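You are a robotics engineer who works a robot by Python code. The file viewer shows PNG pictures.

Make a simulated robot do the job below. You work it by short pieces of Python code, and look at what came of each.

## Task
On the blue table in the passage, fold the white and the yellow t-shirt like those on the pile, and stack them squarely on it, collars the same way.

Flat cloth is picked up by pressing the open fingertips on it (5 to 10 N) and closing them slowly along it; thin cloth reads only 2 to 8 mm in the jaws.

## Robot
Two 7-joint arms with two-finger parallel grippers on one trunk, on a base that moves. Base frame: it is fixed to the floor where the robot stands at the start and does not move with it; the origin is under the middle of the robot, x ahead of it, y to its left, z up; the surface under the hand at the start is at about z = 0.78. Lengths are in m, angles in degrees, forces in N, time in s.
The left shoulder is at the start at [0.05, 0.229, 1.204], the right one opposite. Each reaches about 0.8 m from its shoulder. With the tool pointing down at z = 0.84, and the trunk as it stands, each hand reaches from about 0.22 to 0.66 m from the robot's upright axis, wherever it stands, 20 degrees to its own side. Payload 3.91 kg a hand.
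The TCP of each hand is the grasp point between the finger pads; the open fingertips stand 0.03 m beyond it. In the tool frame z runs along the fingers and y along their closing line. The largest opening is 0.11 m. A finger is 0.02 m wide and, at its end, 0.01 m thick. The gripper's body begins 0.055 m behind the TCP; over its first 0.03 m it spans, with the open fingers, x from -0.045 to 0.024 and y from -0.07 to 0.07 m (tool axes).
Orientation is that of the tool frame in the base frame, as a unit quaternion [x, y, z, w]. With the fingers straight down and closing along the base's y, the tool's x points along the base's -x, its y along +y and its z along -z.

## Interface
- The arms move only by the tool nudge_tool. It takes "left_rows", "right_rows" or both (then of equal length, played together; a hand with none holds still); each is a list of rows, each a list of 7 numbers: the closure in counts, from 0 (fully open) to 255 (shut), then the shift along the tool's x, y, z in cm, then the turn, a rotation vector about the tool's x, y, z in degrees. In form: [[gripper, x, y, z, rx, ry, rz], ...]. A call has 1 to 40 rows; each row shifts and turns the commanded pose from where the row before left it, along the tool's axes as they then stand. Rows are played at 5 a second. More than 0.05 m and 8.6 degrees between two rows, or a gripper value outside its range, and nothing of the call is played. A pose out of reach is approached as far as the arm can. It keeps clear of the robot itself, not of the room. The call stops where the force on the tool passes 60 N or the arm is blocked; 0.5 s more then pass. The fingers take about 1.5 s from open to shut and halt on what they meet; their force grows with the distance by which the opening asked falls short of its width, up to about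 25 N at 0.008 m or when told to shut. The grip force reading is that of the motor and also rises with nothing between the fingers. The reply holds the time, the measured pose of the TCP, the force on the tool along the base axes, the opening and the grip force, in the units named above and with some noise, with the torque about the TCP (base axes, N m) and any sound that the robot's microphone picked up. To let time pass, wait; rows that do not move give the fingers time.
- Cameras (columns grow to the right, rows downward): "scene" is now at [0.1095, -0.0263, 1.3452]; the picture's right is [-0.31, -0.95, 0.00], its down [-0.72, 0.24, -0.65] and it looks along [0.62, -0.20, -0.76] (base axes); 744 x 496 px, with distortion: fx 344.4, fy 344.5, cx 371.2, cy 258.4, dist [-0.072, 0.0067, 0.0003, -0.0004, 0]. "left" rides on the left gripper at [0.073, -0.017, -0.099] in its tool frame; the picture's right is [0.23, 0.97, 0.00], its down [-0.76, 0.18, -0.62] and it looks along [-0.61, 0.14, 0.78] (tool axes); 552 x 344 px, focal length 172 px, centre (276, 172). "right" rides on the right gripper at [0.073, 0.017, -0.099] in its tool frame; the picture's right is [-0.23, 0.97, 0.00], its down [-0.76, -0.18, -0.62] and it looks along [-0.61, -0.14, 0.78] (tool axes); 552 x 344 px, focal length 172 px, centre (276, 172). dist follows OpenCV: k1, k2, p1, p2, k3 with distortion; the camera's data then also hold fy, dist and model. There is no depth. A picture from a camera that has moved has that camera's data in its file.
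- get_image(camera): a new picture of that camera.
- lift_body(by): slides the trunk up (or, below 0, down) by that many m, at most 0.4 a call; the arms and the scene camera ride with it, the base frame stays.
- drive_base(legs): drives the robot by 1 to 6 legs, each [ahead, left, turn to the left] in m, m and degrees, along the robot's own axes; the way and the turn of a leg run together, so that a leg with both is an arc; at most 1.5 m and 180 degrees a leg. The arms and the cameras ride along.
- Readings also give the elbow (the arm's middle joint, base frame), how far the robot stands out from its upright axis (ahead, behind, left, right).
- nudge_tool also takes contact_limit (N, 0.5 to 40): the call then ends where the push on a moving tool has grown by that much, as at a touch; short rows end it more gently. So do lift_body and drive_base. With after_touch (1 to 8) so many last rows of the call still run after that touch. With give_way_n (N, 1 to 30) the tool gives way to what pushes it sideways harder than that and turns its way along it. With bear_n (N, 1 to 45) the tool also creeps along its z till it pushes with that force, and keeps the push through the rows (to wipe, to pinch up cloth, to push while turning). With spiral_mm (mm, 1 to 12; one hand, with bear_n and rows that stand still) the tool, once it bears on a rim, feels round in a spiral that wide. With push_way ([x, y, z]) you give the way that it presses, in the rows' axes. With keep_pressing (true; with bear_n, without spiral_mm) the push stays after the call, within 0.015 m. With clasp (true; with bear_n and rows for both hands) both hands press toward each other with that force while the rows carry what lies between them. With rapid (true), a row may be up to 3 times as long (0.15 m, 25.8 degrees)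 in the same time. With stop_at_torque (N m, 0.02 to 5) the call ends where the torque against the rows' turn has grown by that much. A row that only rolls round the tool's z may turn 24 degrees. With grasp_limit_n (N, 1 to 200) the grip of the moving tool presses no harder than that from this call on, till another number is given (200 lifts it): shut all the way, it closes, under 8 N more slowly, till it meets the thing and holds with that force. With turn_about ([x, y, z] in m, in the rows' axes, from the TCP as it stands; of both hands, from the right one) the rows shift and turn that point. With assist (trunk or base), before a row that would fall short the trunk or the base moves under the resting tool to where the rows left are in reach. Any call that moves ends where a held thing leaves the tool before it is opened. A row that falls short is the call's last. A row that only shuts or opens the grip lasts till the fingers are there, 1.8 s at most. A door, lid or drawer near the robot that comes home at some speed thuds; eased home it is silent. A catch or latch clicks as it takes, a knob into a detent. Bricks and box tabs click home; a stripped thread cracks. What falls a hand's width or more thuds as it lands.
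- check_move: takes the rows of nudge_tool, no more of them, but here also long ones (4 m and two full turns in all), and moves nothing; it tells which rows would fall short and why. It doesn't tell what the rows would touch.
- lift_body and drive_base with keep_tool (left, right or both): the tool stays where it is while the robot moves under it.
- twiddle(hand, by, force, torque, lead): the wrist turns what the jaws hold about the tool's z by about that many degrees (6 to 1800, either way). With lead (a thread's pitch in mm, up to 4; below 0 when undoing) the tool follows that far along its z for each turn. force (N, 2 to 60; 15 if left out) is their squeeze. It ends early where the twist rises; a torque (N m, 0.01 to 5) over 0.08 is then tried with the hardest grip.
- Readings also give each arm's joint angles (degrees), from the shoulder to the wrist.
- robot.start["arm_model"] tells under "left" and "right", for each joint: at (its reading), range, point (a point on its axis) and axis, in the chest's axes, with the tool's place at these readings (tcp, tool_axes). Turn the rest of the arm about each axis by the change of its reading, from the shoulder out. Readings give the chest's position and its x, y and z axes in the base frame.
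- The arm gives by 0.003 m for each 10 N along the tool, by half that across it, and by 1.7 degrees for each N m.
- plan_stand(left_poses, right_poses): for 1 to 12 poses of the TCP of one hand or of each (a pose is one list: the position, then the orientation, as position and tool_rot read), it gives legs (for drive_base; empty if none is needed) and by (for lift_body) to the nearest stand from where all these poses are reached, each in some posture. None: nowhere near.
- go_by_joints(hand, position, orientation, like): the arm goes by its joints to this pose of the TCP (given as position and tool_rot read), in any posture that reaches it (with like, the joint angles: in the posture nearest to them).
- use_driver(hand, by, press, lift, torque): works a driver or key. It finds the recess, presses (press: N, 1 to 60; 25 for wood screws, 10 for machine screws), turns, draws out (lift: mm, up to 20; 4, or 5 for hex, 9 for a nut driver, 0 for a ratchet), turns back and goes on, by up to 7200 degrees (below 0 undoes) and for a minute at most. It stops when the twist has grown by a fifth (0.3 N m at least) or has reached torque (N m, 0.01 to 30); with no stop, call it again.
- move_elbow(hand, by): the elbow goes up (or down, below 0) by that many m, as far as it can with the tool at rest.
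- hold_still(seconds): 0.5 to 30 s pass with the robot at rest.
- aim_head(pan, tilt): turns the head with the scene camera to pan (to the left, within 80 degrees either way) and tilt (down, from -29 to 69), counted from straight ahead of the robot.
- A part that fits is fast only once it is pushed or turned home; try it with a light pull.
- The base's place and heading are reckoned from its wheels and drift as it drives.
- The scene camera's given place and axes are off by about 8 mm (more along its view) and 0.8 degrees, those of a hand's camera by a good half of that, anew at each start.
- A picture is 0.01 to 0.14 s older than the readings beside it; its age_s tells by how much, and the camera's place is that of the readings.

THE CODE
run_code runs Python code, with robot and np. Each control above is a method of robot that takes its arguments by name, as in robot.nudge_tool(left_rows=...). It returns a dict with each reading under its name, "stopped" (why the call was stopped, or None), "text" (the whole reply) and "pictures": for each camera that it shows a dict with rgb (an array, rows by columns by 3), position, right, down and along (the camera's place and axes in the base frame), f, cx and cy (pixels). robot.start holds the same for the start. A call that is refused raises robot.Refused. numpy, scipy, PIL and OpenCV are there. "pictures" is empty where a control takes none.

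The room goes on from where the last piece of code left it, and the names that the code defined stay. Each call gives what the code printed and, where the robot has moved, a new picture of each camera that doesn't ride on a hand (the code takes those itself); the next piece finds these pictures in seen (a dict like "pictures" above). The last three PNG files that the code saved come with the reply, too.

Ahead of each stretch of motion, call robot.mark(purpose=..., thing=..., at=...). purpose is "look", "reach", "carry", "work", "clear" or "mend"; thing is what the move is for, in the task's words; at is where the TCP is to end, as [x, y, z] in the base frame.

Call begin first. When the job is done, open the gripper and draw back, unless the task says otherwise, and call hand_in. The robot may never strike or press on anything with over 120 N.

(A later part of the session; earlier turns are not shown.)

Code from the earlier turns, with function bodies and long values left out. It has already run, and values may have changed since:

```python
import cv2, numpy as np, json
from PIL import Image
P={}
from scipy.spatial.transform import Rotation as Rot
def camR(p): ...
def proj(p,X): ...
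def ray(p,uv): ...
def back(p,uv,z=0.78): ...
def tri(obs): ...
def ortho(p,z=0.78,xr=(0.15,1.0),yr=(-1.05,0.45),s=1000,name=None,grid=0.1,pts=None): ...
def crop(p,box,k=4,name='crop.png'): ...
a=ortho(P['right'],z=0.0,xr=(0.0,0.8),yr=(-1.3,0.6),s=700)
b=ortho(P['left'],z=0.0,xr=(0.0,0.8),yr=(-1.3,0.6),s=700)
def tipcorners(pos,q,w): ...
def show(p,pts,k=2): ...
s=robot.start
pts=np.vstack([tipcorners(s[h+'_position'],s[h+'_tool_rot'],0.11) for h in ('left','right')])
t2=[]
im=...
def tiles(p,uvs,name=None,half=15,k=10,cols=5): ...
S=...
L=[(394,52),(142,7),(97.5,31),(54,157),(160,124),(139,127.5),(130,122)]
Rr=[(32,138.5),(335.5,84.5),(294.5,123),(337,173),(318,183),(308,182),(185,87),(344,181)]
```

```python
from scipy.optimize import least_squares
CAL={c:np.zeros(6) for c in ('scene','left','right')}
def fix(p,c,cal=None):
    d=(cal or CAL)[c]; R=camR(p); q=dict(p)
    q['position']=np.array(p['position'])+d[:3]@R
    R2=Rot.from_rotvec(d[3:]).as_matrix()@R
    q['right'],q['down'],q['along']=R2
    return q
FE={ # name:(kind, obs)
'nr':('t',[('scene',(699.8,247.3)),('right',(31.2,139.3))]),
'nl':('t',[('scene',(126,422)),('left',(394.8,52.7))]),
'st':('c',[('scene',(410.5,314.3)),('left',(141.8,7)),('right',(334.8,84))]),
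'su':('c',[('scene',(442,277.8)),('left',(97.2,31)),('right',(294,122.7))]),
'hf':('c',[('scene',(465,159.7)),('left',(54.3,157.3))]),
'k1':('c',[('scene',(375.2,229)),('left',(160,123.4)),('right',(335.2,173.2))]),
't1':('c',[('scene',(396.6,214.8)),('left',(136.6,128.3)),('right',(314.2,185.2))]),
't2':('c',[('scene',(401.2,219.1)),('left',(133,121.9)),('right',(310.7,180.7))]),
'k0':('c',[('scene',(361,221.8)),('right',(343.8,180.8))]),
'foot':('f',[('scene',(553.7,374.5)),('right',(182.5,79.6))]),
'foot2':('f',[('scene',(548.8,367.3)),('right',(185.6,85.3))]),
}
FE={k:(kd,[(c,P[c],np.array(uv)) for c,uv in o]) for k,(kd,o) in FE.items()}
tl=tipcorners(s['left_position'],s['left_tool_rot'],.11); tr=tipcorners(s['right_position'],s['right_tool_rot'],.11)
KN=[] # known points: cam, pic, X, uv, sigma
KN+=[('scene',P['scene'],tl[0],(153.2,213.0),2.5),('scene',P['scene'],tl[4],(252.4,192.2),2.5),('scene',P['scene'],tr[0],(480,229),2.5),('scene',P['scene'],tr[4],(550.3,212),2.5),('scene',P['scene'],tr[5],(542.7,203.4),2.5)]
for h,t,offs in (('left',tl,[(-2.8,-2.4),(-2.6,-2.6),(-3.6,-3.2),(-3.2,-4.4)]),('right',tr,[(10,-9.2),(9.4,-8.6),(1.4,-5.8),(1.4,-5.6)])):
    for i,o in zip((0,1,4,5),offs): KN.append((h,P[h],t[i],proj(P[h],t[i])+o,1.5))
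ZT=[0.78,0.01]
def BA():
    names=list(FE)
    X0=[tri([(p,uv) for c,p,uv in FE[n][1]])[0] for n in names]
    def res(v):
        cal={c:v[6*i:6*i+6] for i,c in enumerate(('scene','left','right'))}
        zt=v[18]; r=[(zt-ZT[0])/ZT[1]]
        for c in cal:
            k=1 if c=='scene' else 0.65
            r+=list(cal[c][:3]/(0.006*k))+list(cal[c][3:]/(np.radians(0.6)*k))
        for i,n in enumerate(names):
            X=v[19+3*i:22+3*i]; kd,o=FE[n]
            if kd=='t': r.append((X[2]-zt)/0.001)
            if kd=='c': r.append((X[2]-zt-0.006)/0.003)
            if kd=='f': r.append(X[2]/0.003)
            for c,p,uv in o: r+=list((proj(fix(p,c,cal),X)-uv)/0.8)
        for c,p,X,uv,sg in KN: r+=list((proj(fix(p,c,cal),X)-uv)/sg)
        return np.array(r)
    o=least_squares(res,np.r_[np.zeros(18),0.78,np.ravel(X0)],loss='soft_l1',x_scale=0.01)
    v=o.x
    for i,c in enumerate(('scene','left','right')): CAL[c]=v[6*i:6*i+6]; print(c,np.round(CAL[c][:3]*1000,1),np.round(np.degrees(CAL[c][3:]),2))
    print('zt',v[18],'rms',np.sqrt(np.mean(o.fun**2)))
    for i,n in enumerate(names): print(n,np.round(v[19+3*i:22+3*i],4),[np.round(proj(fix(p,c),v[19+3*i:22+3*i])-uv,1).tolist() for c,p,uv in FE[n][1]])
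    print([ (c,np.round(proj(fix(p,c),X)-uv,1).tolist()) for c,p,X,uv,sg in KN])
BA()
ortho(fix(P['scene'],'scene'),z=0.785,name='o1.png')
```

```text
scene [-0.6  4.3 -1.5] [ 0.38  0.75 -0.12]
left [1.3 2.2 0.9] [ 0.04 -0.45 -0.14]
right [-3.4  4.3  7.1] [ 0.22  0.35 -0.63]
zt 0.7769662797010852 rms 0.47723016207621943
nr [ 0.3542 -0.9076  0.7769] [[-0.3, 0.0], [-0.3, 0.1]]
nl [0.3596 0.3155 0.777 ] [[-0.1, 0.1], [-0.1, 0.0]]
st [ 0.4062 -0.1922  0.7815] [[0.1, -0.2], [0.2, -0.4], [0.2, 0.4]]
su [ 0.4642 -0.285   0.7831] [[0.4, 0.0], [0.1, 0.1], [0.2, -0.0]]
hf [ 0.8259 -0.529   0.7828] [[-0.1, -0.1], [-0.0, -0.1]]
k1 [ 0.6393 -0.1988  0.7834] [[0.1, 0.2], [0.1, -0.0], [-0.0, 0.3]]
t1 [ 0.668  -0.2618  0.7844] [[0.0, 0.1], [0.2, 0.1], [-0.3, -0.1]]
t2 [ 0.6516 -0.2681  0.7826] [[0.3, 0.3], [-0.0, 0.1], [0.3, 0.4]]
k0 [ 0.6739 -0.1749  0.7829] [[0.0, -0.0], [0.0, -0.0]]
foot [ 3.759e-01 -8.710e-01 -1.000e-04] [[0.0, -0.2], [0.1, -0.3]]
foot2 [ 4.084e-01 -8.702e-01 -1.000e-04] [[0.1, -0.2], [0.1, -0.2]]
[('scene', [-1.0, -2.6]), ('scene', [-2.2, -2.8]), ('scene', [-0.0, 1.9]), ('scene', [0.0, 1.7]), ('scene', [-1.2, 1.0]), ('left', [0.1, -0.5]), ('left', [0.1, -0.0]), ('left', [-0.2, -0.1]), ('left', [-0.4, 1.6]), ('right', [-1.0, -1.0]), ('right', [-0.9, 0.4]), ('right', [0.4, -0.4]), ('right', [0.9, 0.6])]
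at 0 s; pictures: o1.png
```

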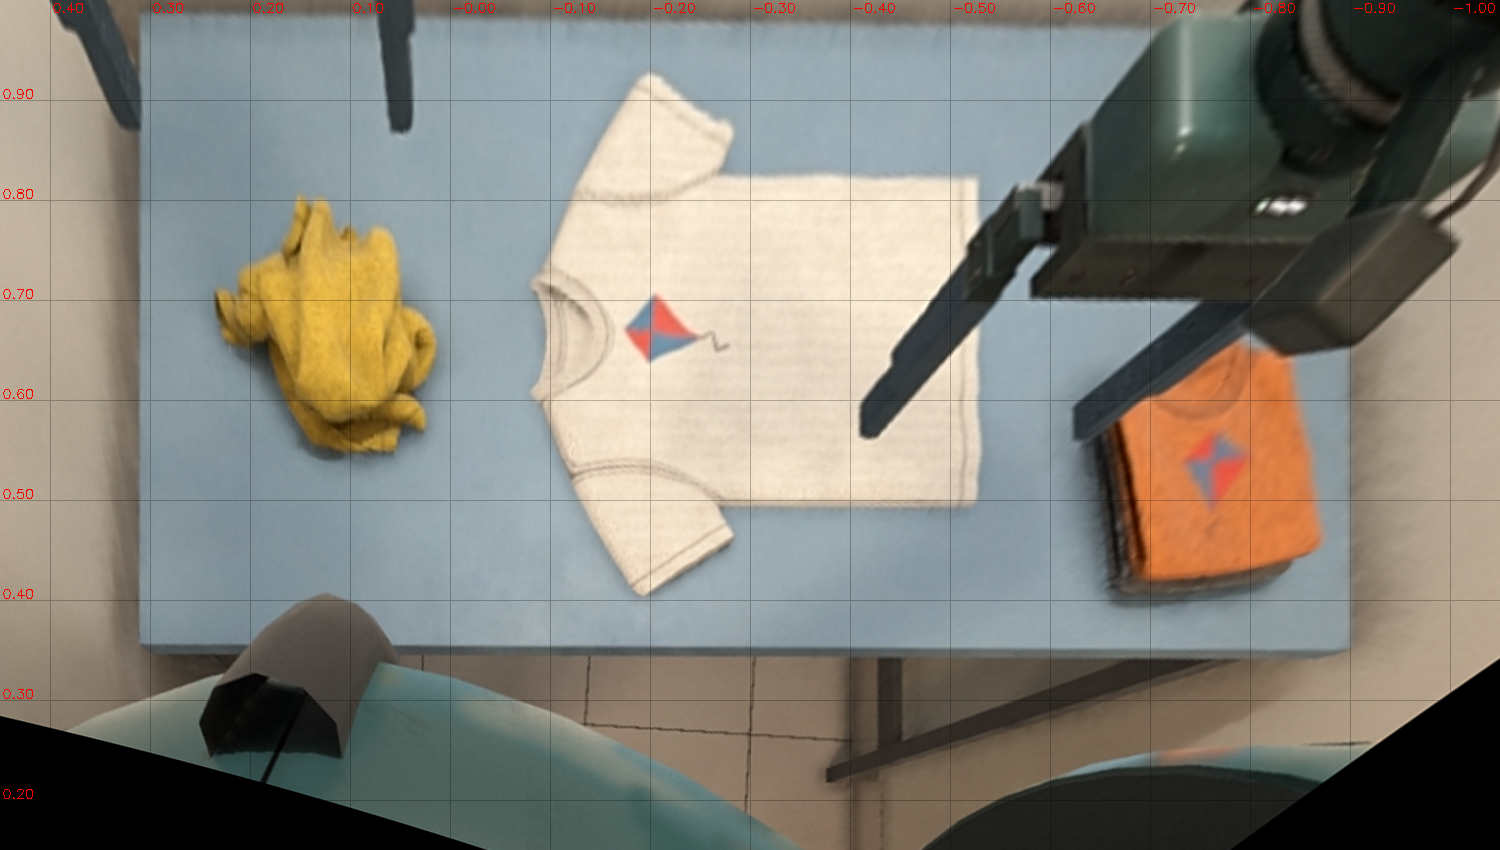

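```python
AM=robot.start['arm_model']
def FK(h,q,chest=(0,0,1.2039),Rc=np.eye(3)):
    m=AM[h]; R=np.eye(3); t=np.zeros(3); pts=[];axs=[]
    for i in range(7):
        p=np.array(m['point'][i]); a=np.array(m['axis'][i]); a=a/np.linalg.norm(a)
        pts.append(R@p+t); axs.append(R@a)
        Ri=Rot.from_rotvec(a*np.radians(q[i]-m['at'][i])).as_matrix()
        t=R@(p-Ri@p)+t; R=R@Ri
    tcp=R@np.array(m['tcp'])+t; Rt=R@np.array(m['tool_axes']).T
    c=np.array(chest)
    return Rc@tcp+c, Rc@Rt, np.array(pts)@Rc.T+c, np.array(axs)@Rc.T
def IK(h,pos,Rt,q0,chest=(0,0,1.2039),Rc=np.eye(3),w=0.0005):
    rg=np.array(AM[h]['range']); q0=np.clip(q0,rg[:,0]+3.1,rg[:,1]-3.1)
    def f(q):
        p,R,_,_=FK(h,q,chest,Rc)
        return np.r_[(p-pos)*100,Rot.from_matrix(R@Rt.T).as_rotvec()*30,(q-q0)*w]
    o=least_squares(f,q0,bounds=(rg[:,0]+3,rg[:,1]-3))
    return o.x,np.linalg.norm(o.fun[:6])
def Rdown(yaw,tilt=0,tiltdir=0):
    """yaw: azimuth (deg) of the tool's x (camera side); tilt: fingers lean toward azimuth tiltdir"""
    a=np.radians(yaw); x=np.array([np.cos(a),np.sin(a),0]); z=np.array([0,0,-1.]); R=np.c_[x,np.cross(z,x),z]
    d=np.radians(tiltdir); ax=np.cross(z,[np.cos(d),np.sin(d),0])
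    return Rot.from_rotvec(ax*np.radians(tilt)).as_matrix()@R
for h in ('left','right'):
    p,R,pts,_=FK(h,np.zeros(7)); print(h,np.round(p,3),np.round(R,2).tolist(),np.round(pts,3).tolist())
rng=np.random.default_rng(0)
for h,sg in (('left',1),('right',-1)):
  for yaw in (180,-90*sg,0,90*sg):
    sols=[]
    for k in range(8):
        rg=np.array(AM[h]['range']); q,e=IK(h,np.array([0.52,0.2*sg,0.81]),Rdown(yaw),rng.uniform(rg[:,0],rg[:,1])*0.7)
        if e<0.05: sols.append((np.round(q).astype(int).tolist(),np.round(FK(h,q)[2][3],2).tolist()))
    print(h,yaw); [print('   ',x) for x in sols[:4]]
r=robot.check_move(right_rows=[[0,-13,10,10,0,0,90]]); print(r)
```

```text
left [0.05  0.229 0.404] [[-1.0, 0.0, 0.0], [0.0, 1.0, -0.0], [-0.0, -0.0, -1.0]] [[0.05, 0.165, 1.204], [0.05, 0.229, 1.204], [0.05, 0.229, 1.111], [0.07, 0.229, 0.894], [0.05, 0.229, 0.798], [0.05, 0.229, 0.594], [0.05, 0.229, 0.539]]
right [ 0.05  -0.229  0.404] [[-1.0, -0.0, 0.0], [-0.0, 1.0, 0.0], [-0.0, 0.0, -1.0]] [[0.05, -0.165, 1.204], [0.05, -0.229, 1.204], [0.05, -0.229, 1.111], [0.07, -0.229, 0.894], [0.05, -0.229, 0.798], [0.05, -0.229, 0.594], [0.05, -0.229, 0.539]]
left 180
    ([88, 26, -129, 73, 102, -52, 44], [0.33, 0.35, 1.18])
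    ([34, -20, 24, 73, -29, -99, -15], [0.23, 0.13, 0.97])
    ([34, -20, 24, 73, -29, -99, -15], [0.23, 0.13, 0.97])
    ([61, 32, -81, 73, -111, 77, -138], [0.29, 0.38, 1.08])
left -90
    ([85, 28, -122, 73, -84, 56, -45], [0.33, 0.36, 1.17])
    ([33, 10, -20, 73, 19, -102, 106], [0.23, 0.28, 0.96])
    ([32, -16, 18, 73, 157, 101, -102], [0.23, 0.15, 0.96])
left 0
    ([32, -16, 17, 73, -22, -101, 169], [0.23, 0.15, 0.96])
    ([39, 20, -37, 73, 36, -96, -153], [0.25, 0.32, 0.98])
    ([95, 19, -144, 73, -63, 43, 40], [0.35, 0.32, 1.21])
    ([34, -20, 24, 73, 151, 99, -15], [0.23, 0.13, 0.97])
left 90
    ([37, 18, -32, 73, -148, 98, 114], [0.24, 0.31, 0.97])
    ([33, 10, -20, 73, -161, 102, 106], [0.23, 0.28, 0.96])
    ([36, 17, -32, 73, -149, 98, 114], [0.24, 0.31, 0.97])
    ([43, 24, -47, 73, 45, -92, -59], [0.26, 0.34, 1.0])
right 180
    ([48, 28, -58, 73, 53, -88, 35], [0.27, -0.36, 1.02])
    ([33, 9, -18, 73, 17, -102, 15], [0.23, -0.27, 0.95])
    ([65, 33, -87, 73, 72, -74, 43], [0.3, -0.38, 1.09])
    ([56, 31, -71, 73, 62, -81, 39], [0.28, -0.37, 1.05])
right 90
    ([34, -20, 23, 73, 151, 99, -105], [0.23, -0.13, 0.97])
    ([79, 31, -112, 73, -92, 61, -45], [0.32, -0.37, 1.14])
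    ([66, 33, -89, 73, 74, -73, 133], [0.3, -0.38, 1.09])
    ([32, 7, -15, 73, 14, -103, 103], [0.23, -0.26, 0.95])
right 0
    ([65, 33, -87, 73, -108, 74, 43], [0.3, -0.38, 1.09])
    ([32, -16, 17, 73, -22, -101, 169], [0.23, -0.15, 0.96])
    ([34, -20, 24, 73, -29, -99, 165], [0.23, -0.13, 0.97])
    ([65, 33, -88, 73, 73, -73, -137], [0.3, -0.38, 1.09])
right -90
    ([32, -14, 14, 73, 161, 102, 81], [0.23, -0.16, 0.96])
    ([34, -20, 24, 73, 151, 99, 75], [0.23, -0.13, 0.97])
    ([52, 30, -65, 73, -122, 84, 128], [0.27, -0.37, 1.04])
{'stopped': None, 'text': 'right hand would fall short: row 1 (row 1: joint 1, 2 at its end (1 is at the shoulder); short by 0.006 m and 2.0 degrees; another posture of the arm reaches the last pose; with assist the robot looks for a place from which the rows are in reach)', 'right hand would fall short': 'row 1 (row 1: joint 1, 2 at its end (1 is at the shoulder); short by 0.006 m and 2.0 degrees; another posture of the arm reaches the last pose; with assist the robot looks for a place from which the rows are in reach)', 'pictures': {}}
at 0 s; pictures: scene
```

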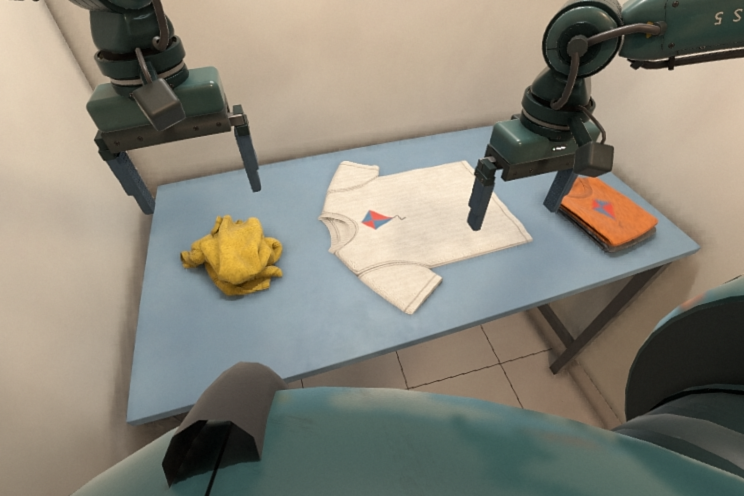

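```python
np.set_printoptions(precision=3,suppress=True,linewidth=170)
for h,sg in (('right',-1),('left',1)):
  for seed in ([90,35,-110,85,80,-65,-50],[60,35,-70,85,65,-85,-55],[130,30,-140,85,130,-55,-50]):
    q,e=IK(h,np.array([0.50,0.21*sg,0.97]),Rdown(90*sg),np.array(seed,float))
    print(h,np.round(q),e,FK(h,q)[2][3])
    q0=np.array(AM[h]['at'])
    for t in np.linspace(0,1,7):
        p,R,pts,_=FK(h,q0+(q-q0)*t); print('   tcp',p,'z',R[:,2],'elbow',pts[3])
```

```text
right [  96.   41. -107.   92.   94.  -77.  -41.] 1.323597315119702e-05 [ 0.294 -0.42   1.224]
   tcp [ 0.369 -0.303  1.06 ] z [-0.    0.01 -1.  ] elbow [ 0.149 -0.48   1.358]
   tcp [ 0.418 -0.294  1.105] z [ 0.344  0.594 -0.727] elbow [ 0.082 -0.519  1.311]
   tcp [ 0.493 -0.342  1.152] z [ 0.764  0.603 -0.229] elbow [ 0.061 -0.538  1.238]
   tcp [ 0.556 -0.389  1.118] z [ 0.95   0.288 -0.122] elbow [ 0.091 -0.535  1.17 ]
   tcp [ 0.593 -0.344  1.028] z [ 0.875  0.178 -0.45 ] elbow [ 0.159 -0.512  1.138]
   tcp [ 0.57  -0.25   0.965] z [ 0.51   0.203 -0.836] elbow [ 0.237 -0.472  1.158]
   tcp [ 0.5  -0.21  0.97] z [ 0.  0. -1.] elbow [ 0.294 -0.42   1.224]
right [  67.   40.  -65.   92.   73. -100.  -43.] 1.5764715887005363e-05 [ 0.284 -0.414  1.115]
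   tcp [ 0.369 -0.303  1.06 ] z [-0.    0.01 -1.  ] elbow [ 0.149 -0.48   1.358]
   tcp [ 0.436 -0.283  1.117] z [ 0.409  0.585 -0.701] elbow [ 0.091 -0.518  1.309]
   tcp [ 0.513 -0.35   1.186] z [ 0.84   0.518 -0.16 ] elbow [ 0.067 -0.537  1.237]
   tcp [ 0.563 -0.441  1.162] z [ 0.997  0.064 -0.031] elbow [ 0.084 -0.535  1.164]
   tcp [ 0.589 -0.436  1.055] z [ 0.9   -0.152 -0.408] elbow [ 0.137 -0.512  1.111]
   tcp [ 0.572 -0.324  0.972] z [ 0.545 -0.02  -0.838] elbow [ 0.211 -0.471  1.093]
   tcp [ 0.5  -0.21  0.97] z [ 0.  0. -1.] elbow [ 0.284 -0.414  1.115]
right [ 119.   28. -144.   92.  121.  -54.  -49.] 1.2412081274552952e-05 [ 0.302 -0.362  1.327]
   tcp [ 0.369 -0.303  1.06 ] z [-0.    0.01 -1.  ] elbow [ 0.149 -0.48   1.358]
   tcp [ 0.398 -0.295  1.092] z [ 0.269  0.654 -0.707] elbow [ 0.074 -0.524  1.299]
   tcp [ 0.471 -0.312  1.118] z [ 0.653  0.734 -0.186] elbow [ 0.065 -0.539  1.211]
   tcp [ 0.545 -0.291  1.072] z [ 0.821  0.562 -0.1  ] elbow [ 0.123 -0.526  1.148]
   tcp [ 0.572 -0.195  0.994] z [ 0.705  0.561 -0.434] elbow [ 0.213 -0.487  1.147]
   tcp [ 0.537 -0.144  0.94 ] z [ 0.345  0.423 -0.838] elbow [ 0.286 -0.43   1.216]
   tcp [ 0.5  -0.21  0.97] z [-0.  0. -1.] elbow [ 0.302 -0.362  1.327]
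left [  96.   41. -107.   92.   94.  -77.  -41.] 1.3230555501220339e-05 [0.294 0.42  1.224]
   tcp [0.46  0.07  1.126] z [ 0.001  0.002 -1.   ] elbow [0.261 0.265 1.429]
   tcp [ 0.474 -0.028  1.136] z [ 0.021 -0.581 -0.813] elbow [0.284 0.292 1.399]
   tcp [ 0.533 -0.059  1.176] z [ 0.279 -0.836 -0.472] elbow [0.3   0.319 1.365]
   tcp [ 0.608 -0.013  1.179] z [ 0.628 -0.707 -0.325] elbow [0.309 0.346 1.329]
   tcp [0.643 0.076 1.119] z [ 0.779 -0.372 -0.504] elbow [0.311 0.372 1.292]
   tcp [0.603 0.16  1.029] z [ 0.544 -0.089 -0.834] elbow [0.306 0.396 1.257]
   tcp [0.5  0.21 0.97] z [ 0.  0. -1.] elbow [0.294 0.42  1.224]
left [  67.   40.  -65.   92.   73. -100.  -43.] 1.5754780808122882e-05 [0.284 0.414 1.115]
   tcp [0.46  0.07  1.126] z [ 0.001  0.002 -1.   ] elbow [0.261 0.265 1.429]
   tcp [ 0.464 -0.067  1.138] z [ 0.006 -0.652 -0.758] elbow [0.298 0.289 1.38 ]
   tcp [ 0.517 -0.114  1.198] z [ 0.266 -0.911 -0.314] elbow [0.323 0.314 1.325]
   tcp [ 0.601 -0.063  1.21 ] z [ 0.664 -0.734 -0.144] elbow [0.333 0.34  1.268]
   tcp [0.646 0.039 1.14 ] z [ 0.84  -0.366 -0.4  ] elbow [0.329 0.365 1.211]
   tcp [0.606 0.137 1.036] z [ 0.577 -0.09  -0.812] elbow [0.312 0.39  1.159]
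   tcp [0.5  0.21 0.97] z [ 0.  0. -1.] elbow [0.284 0.414 1.115]
left [ 119.   28. -144.   92.  121.  -54.  -49.] 1.2396185661180641e-05 [0.302 0.362 1.327]
   tcp [0.46  0.07  1.126] z [ 0.001  0.002 -1.   ] elbow [0.261 0.265 1.429]
   tcp [ 0.472 -0.003  1.13 ] z [-0.003 -0.504 -0.863] elbow [0.272 0.281 1.414]
   tcp [ 0.529 -0.028  1.154] z [ 0.235 -0.755 -0.612] elbow [0.282 0.298 1.399]
   tcp [0.598 0.012 1.151] z [ 0.558 -0.668 -0.493] elbow [0.29  0.315 1.382]
   tcp [0.631 0.094 1.101] z [ 0.702 -0.361 -0.614] elbow [0.296 0.331 1.364]
   tcp [0.595 0.173 1.025] z [ 0.498 -0.073 -0.864] elbow [0.3   0.347 1.346]
   tcp [0.5  0.21 0.97] z [ 0.  0. -1.] elbow [0.302 0.362 1.327]
at 0 s; pictures: none, as the robot has not moved
```

```python
ST=dict(robot.start)
def upd(r,quiet=False):
    for k,v in r.items():
        if k not in ('pictures','text'): ST[k]=v
    if not quiet:
        print('t',r.get('time_s'),'stopped:',r.get('stopped'))
        for h in ('left','right'):
            if h+'_position' in r: print(' ',h,r[h+'_position'],'F',r.get(h+'_wrist_force'),'w',r.get(h+'_grip_width'),'gf',r.get(h+'_grasp_force'),'q',r.get(h+'_joint angles'),'el',r.get(h+'_elbow'))
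        known=('time_s','left_','right_','trunk travel','robot x','stands out','chest ','head pan')
        for l in r['text'].split('\n'):
            if not l.startswith(known): print('  >',l)
        print('  base',r.get('robot x, y, heading'),'chest z',r.get('chest position',[0,0,0])[2],'out',r.get('stands out'))
    return r
def pose(h): return np.array(ST[h+'_position'],float),Rot.from_quat(ST[h+'_tool_rot']).as_matrix()
RAW=[]
def snap(c,name=None,k=2):
    p=robot.get_image(camera=c)['pictures'][c]; RAW.append((c,p))
    if name:
        im=Image.fromarray(p['rgb']); im.resize((im.width*k,im.height*k),Image.LANCZOS).save(name)
    q=fix(p,c); q['raw']=p
    return q
robot.mark(purpose='reach',thing='white t-shirt',at=[0.50,-0.21,0.97])
r=upd(robot.go_by_joints(hand='right',position=[0.50,-0.21,0.97],orientation=Rot.from_matrix(Rdown(-90)).as_quat().tolist(),like=[85,41,-92,92,85,-86,-41]))
pr=snap('right','o1.png'); ps=snap('scene','o2.png')
```

```text
t 4.6 stopped: None
  left [0.4598, 0.0702, 1.1258] F [0.2, -0.1, -0.1] w 0.11 gf 0.0 q [139.7, 9.1, -138.5, 91.7, -35.1, 64.8, -133.3] el [0.2611, 0.2652, 1.429]
  right [0.4997, -0.2102, 0.9703] F [0.2, 0.0, -0.2] w 0.11 gf 0.1 q [83.4, 42.7, -88.4, 92.2, 84.9, -87.4, -40.7] el [0.29, -0.425, 1.176]
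  base [0.0004, -0.0022, 0.1] chest z 1.2034 out [0.57, 0.3, 0.33, 0.49]
at 5 s; pictures: scene, o1.png, o2.png
```

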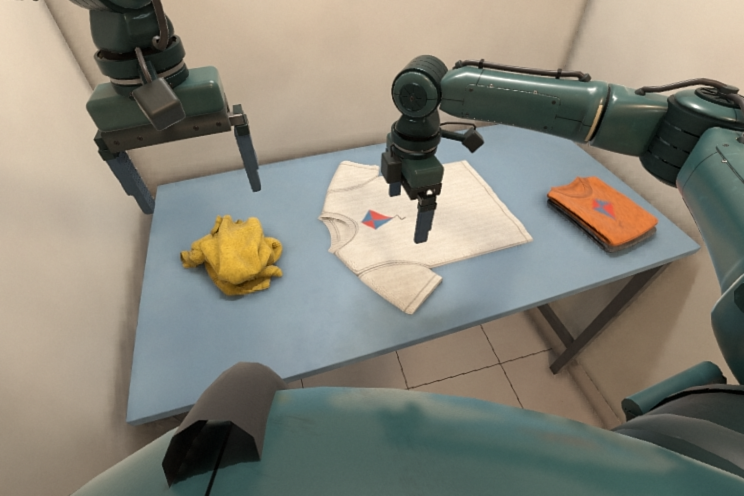

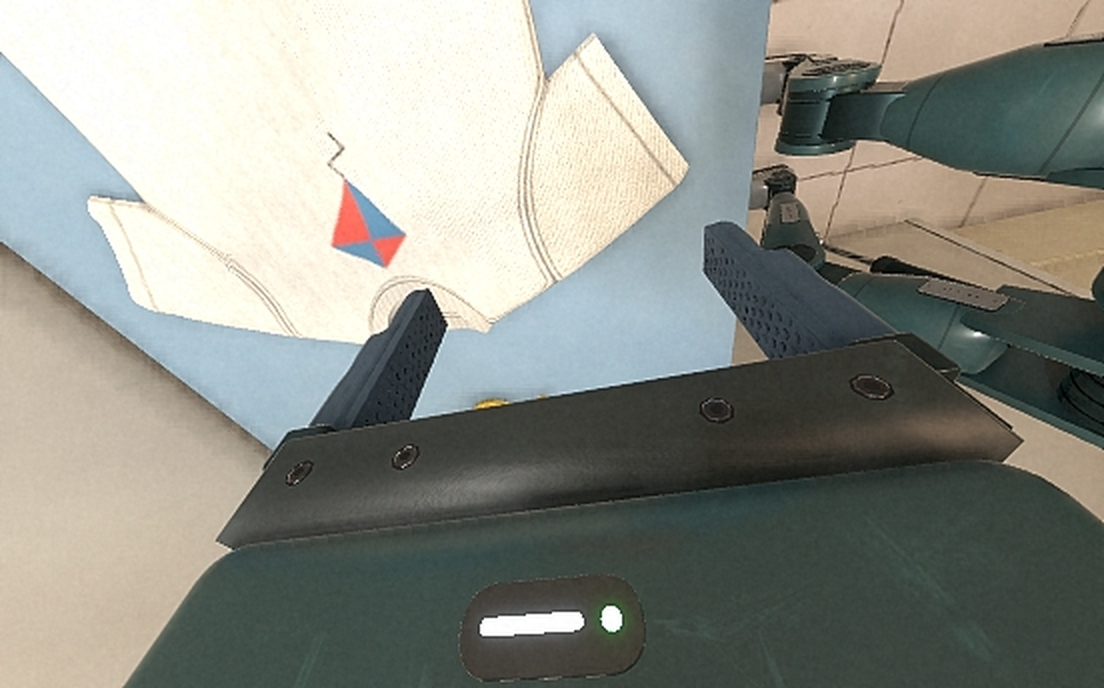

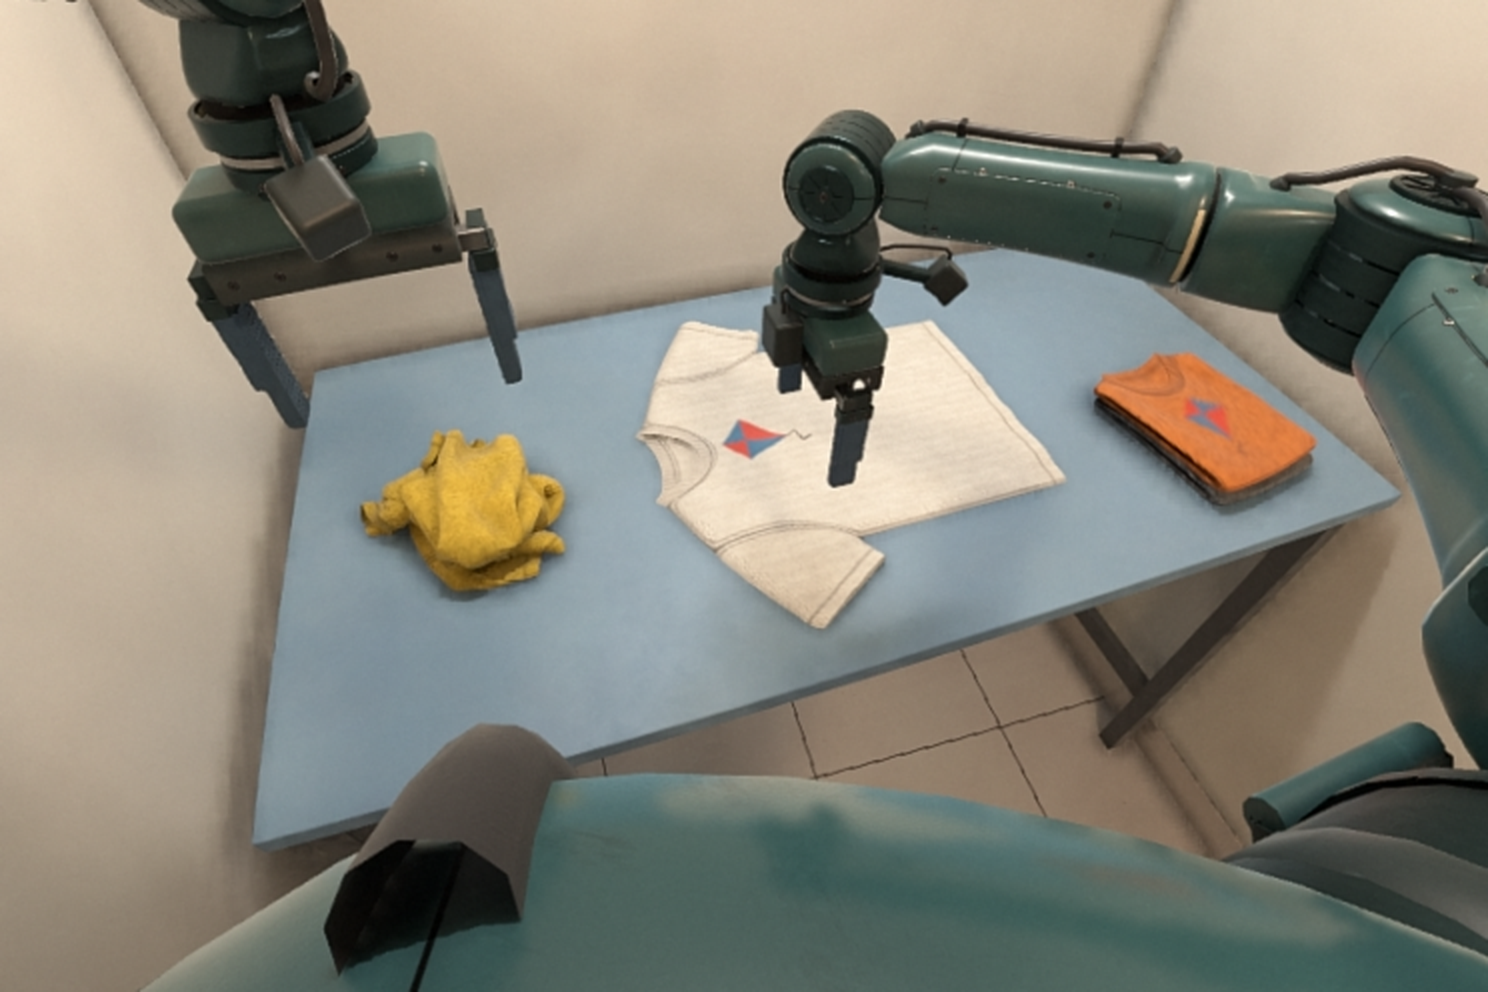

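```python
def side(p,y,xr=(-0.3,0.6),zr=(0,1.1),s=600):
    xs=np.arange(xr[0],xr[1],1/s); zs=np.arange(zr[1],zr[0],-1/s)
    X,Z=np.meshgrid(xs,zs); uv=proj(p,np.stack([X,np.full_like(X,y),Z],-1)).astype(np.float32)
    im=np.ascontiguousarray(cv2.remap(p['rgb'],uv[...,0],uv[...,1],cv2.INTER_CUBIC))
    im=(255*(im/255.)**0.6).astype(np.uint8)
    for x in np.arange(xr[0],xr[1],0.1):
        c=int((x-xr[0])*s); cv2.line(im,(c,0),(c,im.shape[0]),(255,255,0),1); cv2.putText(im,f'{x:.1f}',(c+2,12),0,0.45,(255,0,0),1)
    for z in np.arange(zr[0],zr[1],0.1):
        r=int((zr[1]-z)*s); cv2.line(im,(0,r),(im.shape[1],r),(255,255,0),1); cv2.putText(im,f'{z:.1f}',(2,r-2),0,0.45,(255,0,0),1)
    return im
Image.fromarray(np.hstack([side(pr,-0.16),side(pr,0.0),side(pr,0.16)])).save('o1.png')
crop(ps,(530,160,680,270),9,'c1.png')
crop(P['right'],(70,125,190,225),10,'c2.png')
```

```text
at 5 s; pictures: o1.png, c1.png, c2.png
```

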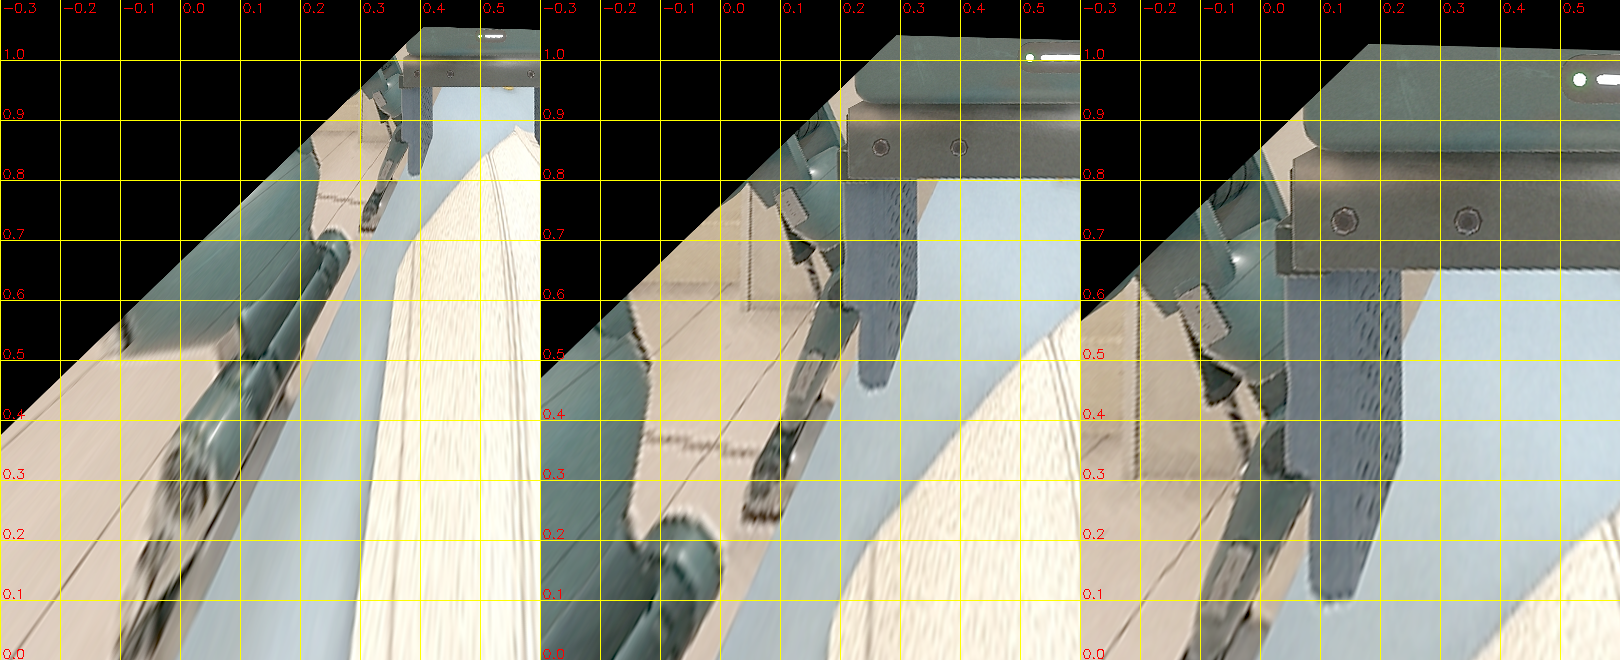

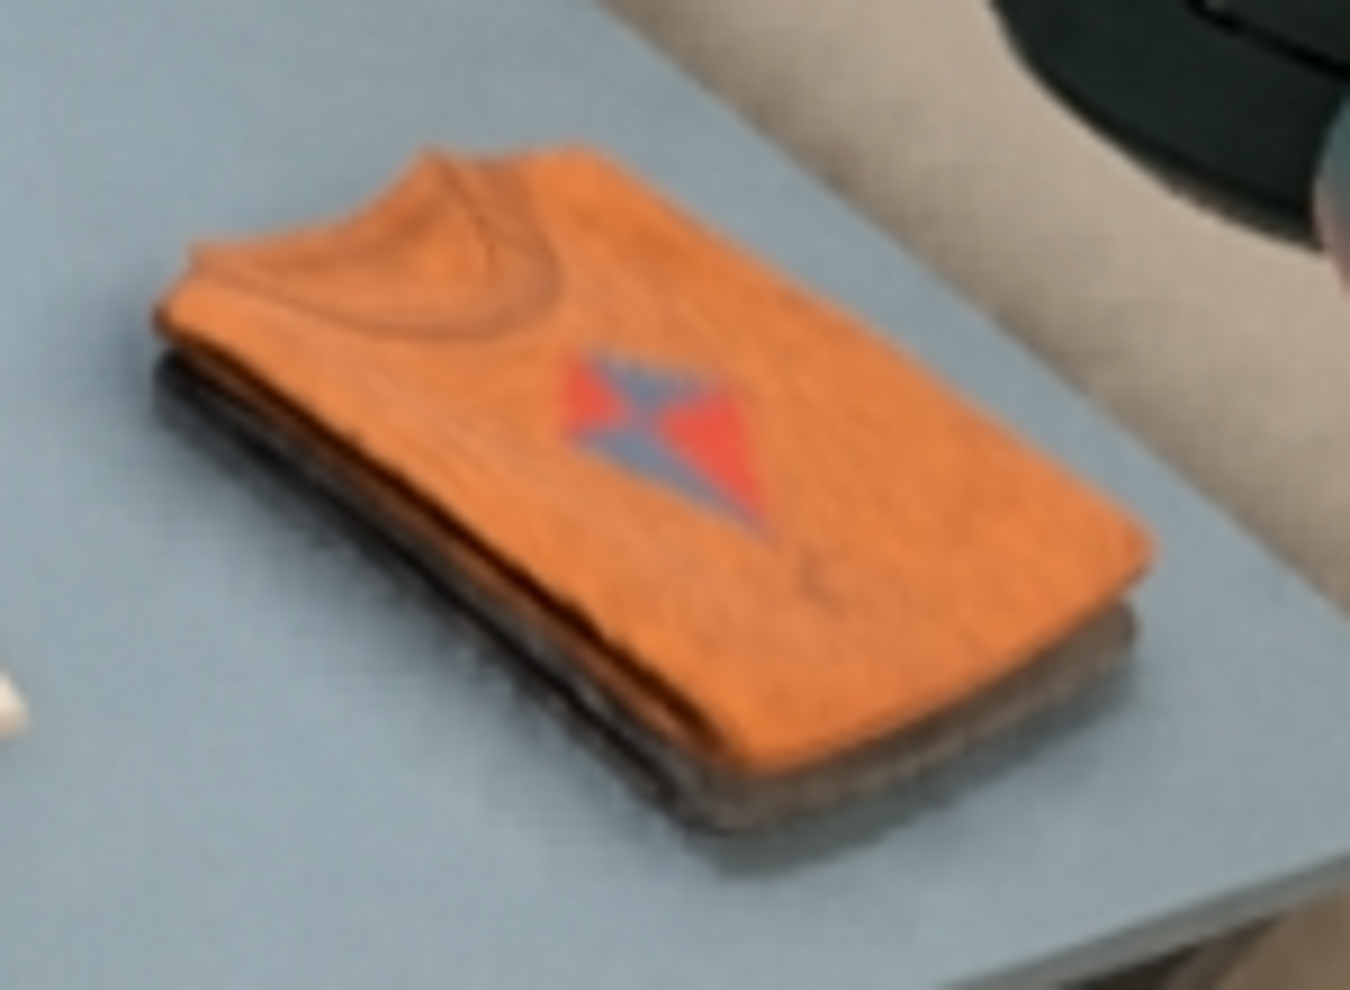

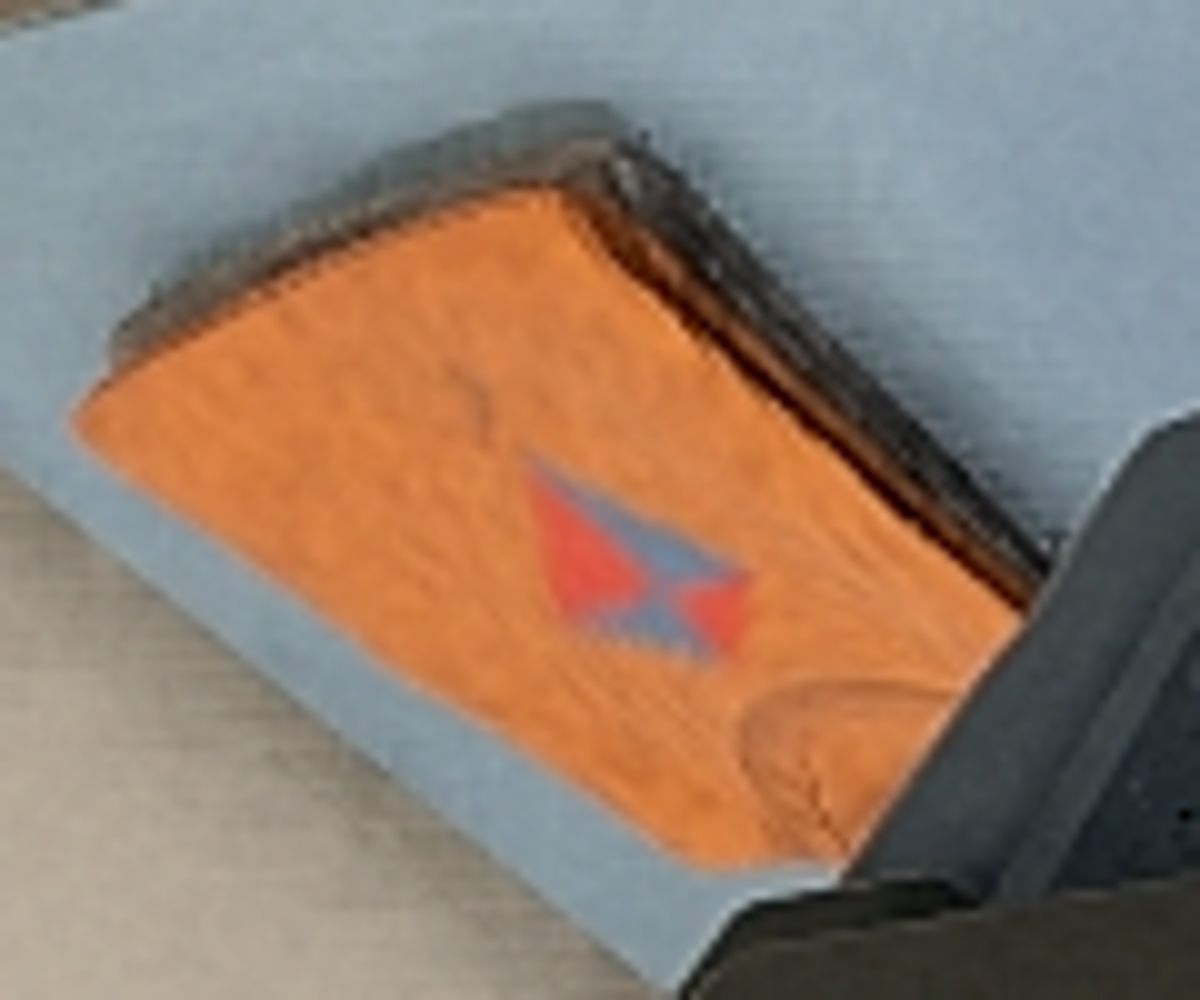

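```python
ps0=ps; pr0=pr
robot.mark(purpose='reach',thing='white t-shirt',at=[0.65,-0.52,0.97])
r=upd(robot.drive_base(legs=[[0.15,-0.31,0]]))
ps=snap('scene','o2.png'); pr=snap('right'); pl=snap('left')
ortho(ps,z=0.783,name='o1.png')
```

```text
t 8.1 stopped: None
  left [0.6096, -0.2352, 1.1255] F [0.1, -0.1, -0.2] w 0.11 gf 0.1 q [139.7, 9.1, -138.5, 91.7, -35.1, 64.8, -133.3] el [0.4101, -0.0411, 1.429]
  right [0.6502, -0.5152, 0.9701] F [-0.1, -0.1, -0.2] w 0.11 gf 0.1 q [83.3, 42.7, -88.3, 92.2, 84.9, -87.3, -40.7] el [0.4409, -0.7299, 1.1759]
  base [0.1551, -0.3058, 0.0] chest z 1.2033 out [0.57, 0.3, 0.33, 0.49]
at 8 s; pictures: scene, o2.png, o1.png
```

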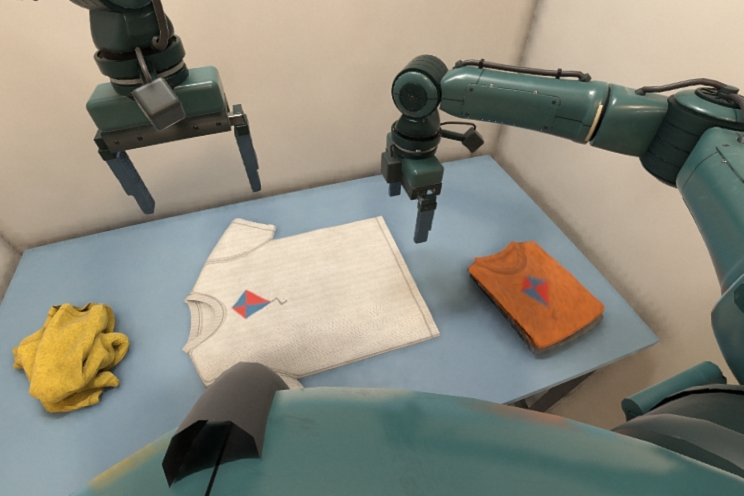

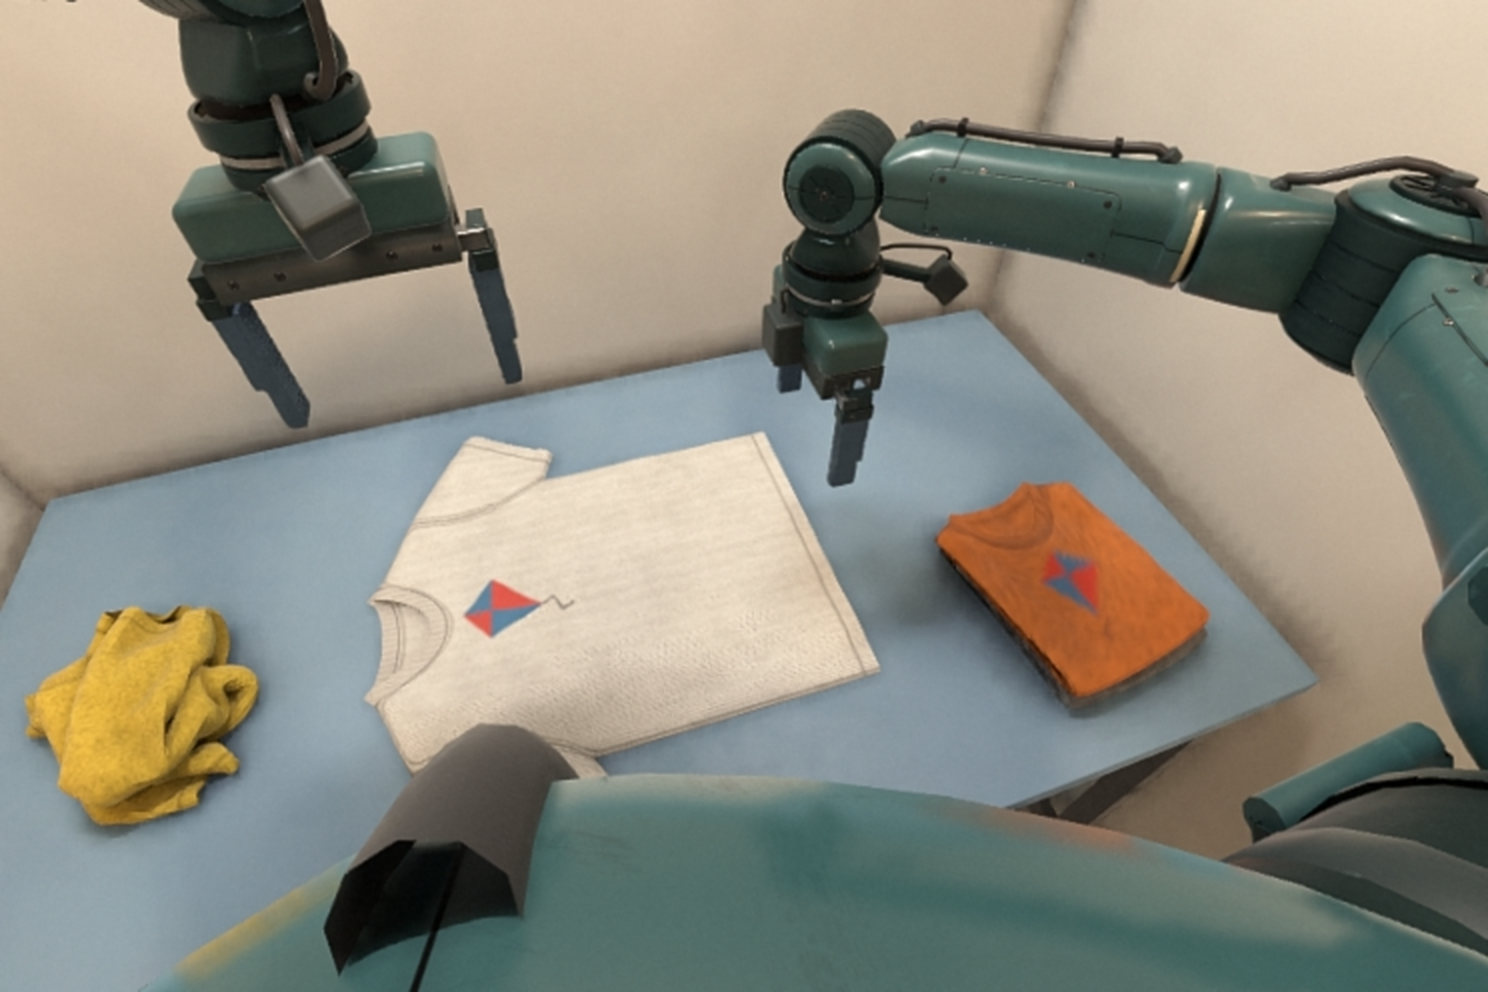

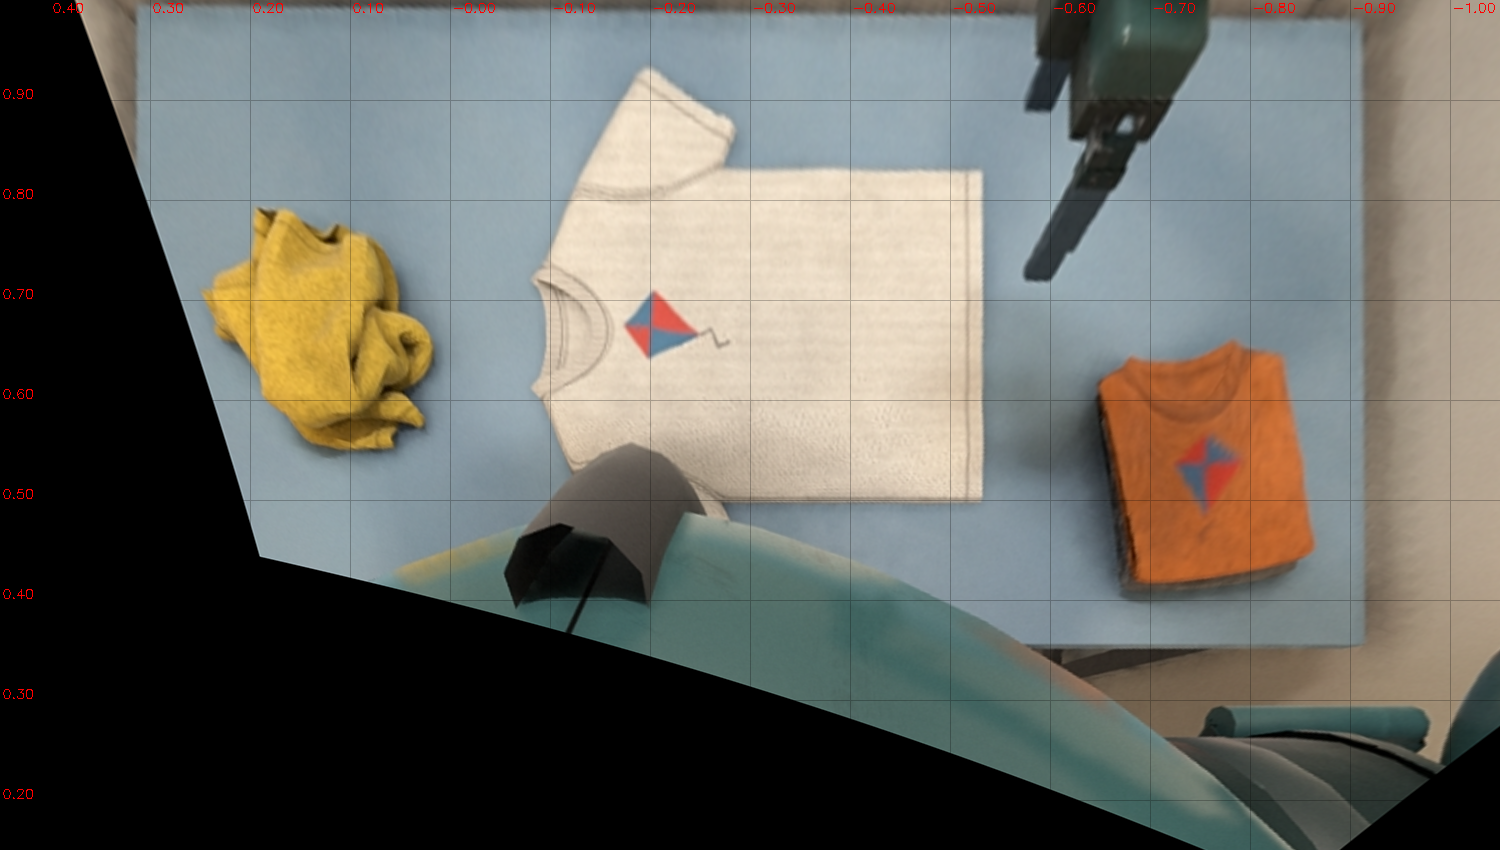

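```python
A0=np.array([(740,745),(1150,545),(590,150),(165,305),(640,415),(775,540),(195,245),(430,150)])/9+(530,160)-0.5
crop(ps,(455,225,620,365),8,'c1.png')
A1=np.array([(537,345),(604.5,307),(532,241),(468.5,268),(535,285),(549,307),(475,257),(513,241)])
tiles(ps,A1,'c2.png',cols=4)
for a,b in zip(A0,A1): print(tri([(ps0,a),(ps,b)]))
print('table/white refs')
for a,b in [((699.8,247.3),(658,341)),((465,159.7),(382,216)),((532.5,240),(439.5,334.5)),((375.2,229),(245.5,318.5))]: print(tri([(ps0,np.array(a)),(ps,np.array(b))]))
Image.fromarray(np.vstack([pr['rgb'],pl['rgb']])).resize((1104,1376)).save('o2.png')
```

```text
(array([ 0.419, -0.673,  0.805]), [array([0.3, 0.1]), array([-0.4, -0.2])])
(array([ 0.444, -0.847,  0.799]), [array([0.4, 0.1]), array([-0.5, -0.2])])
(array([ 0.626, -0.806,  0.807]), [array([-0.5, -0.5]), array([0.6, 0.6])])
(array([ 0.608, -0.643,  0.801]), [array([-0.1, -0.1]), array([0.1, 0.1])])
(array([ 0.535, -0.753,  0.792]), [array([0.3, 0.2]), array([-0.4, -0.3])])
(array([ 0.479, -0.744,  0.799]), [array([ 0., -0.]), array([-0.1, -0. ])])
(array([ 0.631, -0.671,  0.798]), [array([-0.3, -0.3]), array([0.3, 0.3])])
(array([ 0.651, -0.777,  0.793]), [array([0.2, 0.1]), array([-0.2, -0.2])])
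table/white refs
(array([ 0.359, -0.928,  0.765]), [array([0.3, 0. ]), array([-0.4, -0.1])])
(array([ 0.834, -0.535,  0.775]), [array([-0., -0.]), array([-0., -0.])])
(array([ 0.504, -0.534,  0.772]), [array([-0.1, -0.1]), array([0.1, 0.1])])
(array([ 0.64 , -0.199,  0.783]), [array([-0.2, -0.2]), array([0.2, 0.3])])
at 8 s; pictures: c1.png, c2.png, o2.png
```

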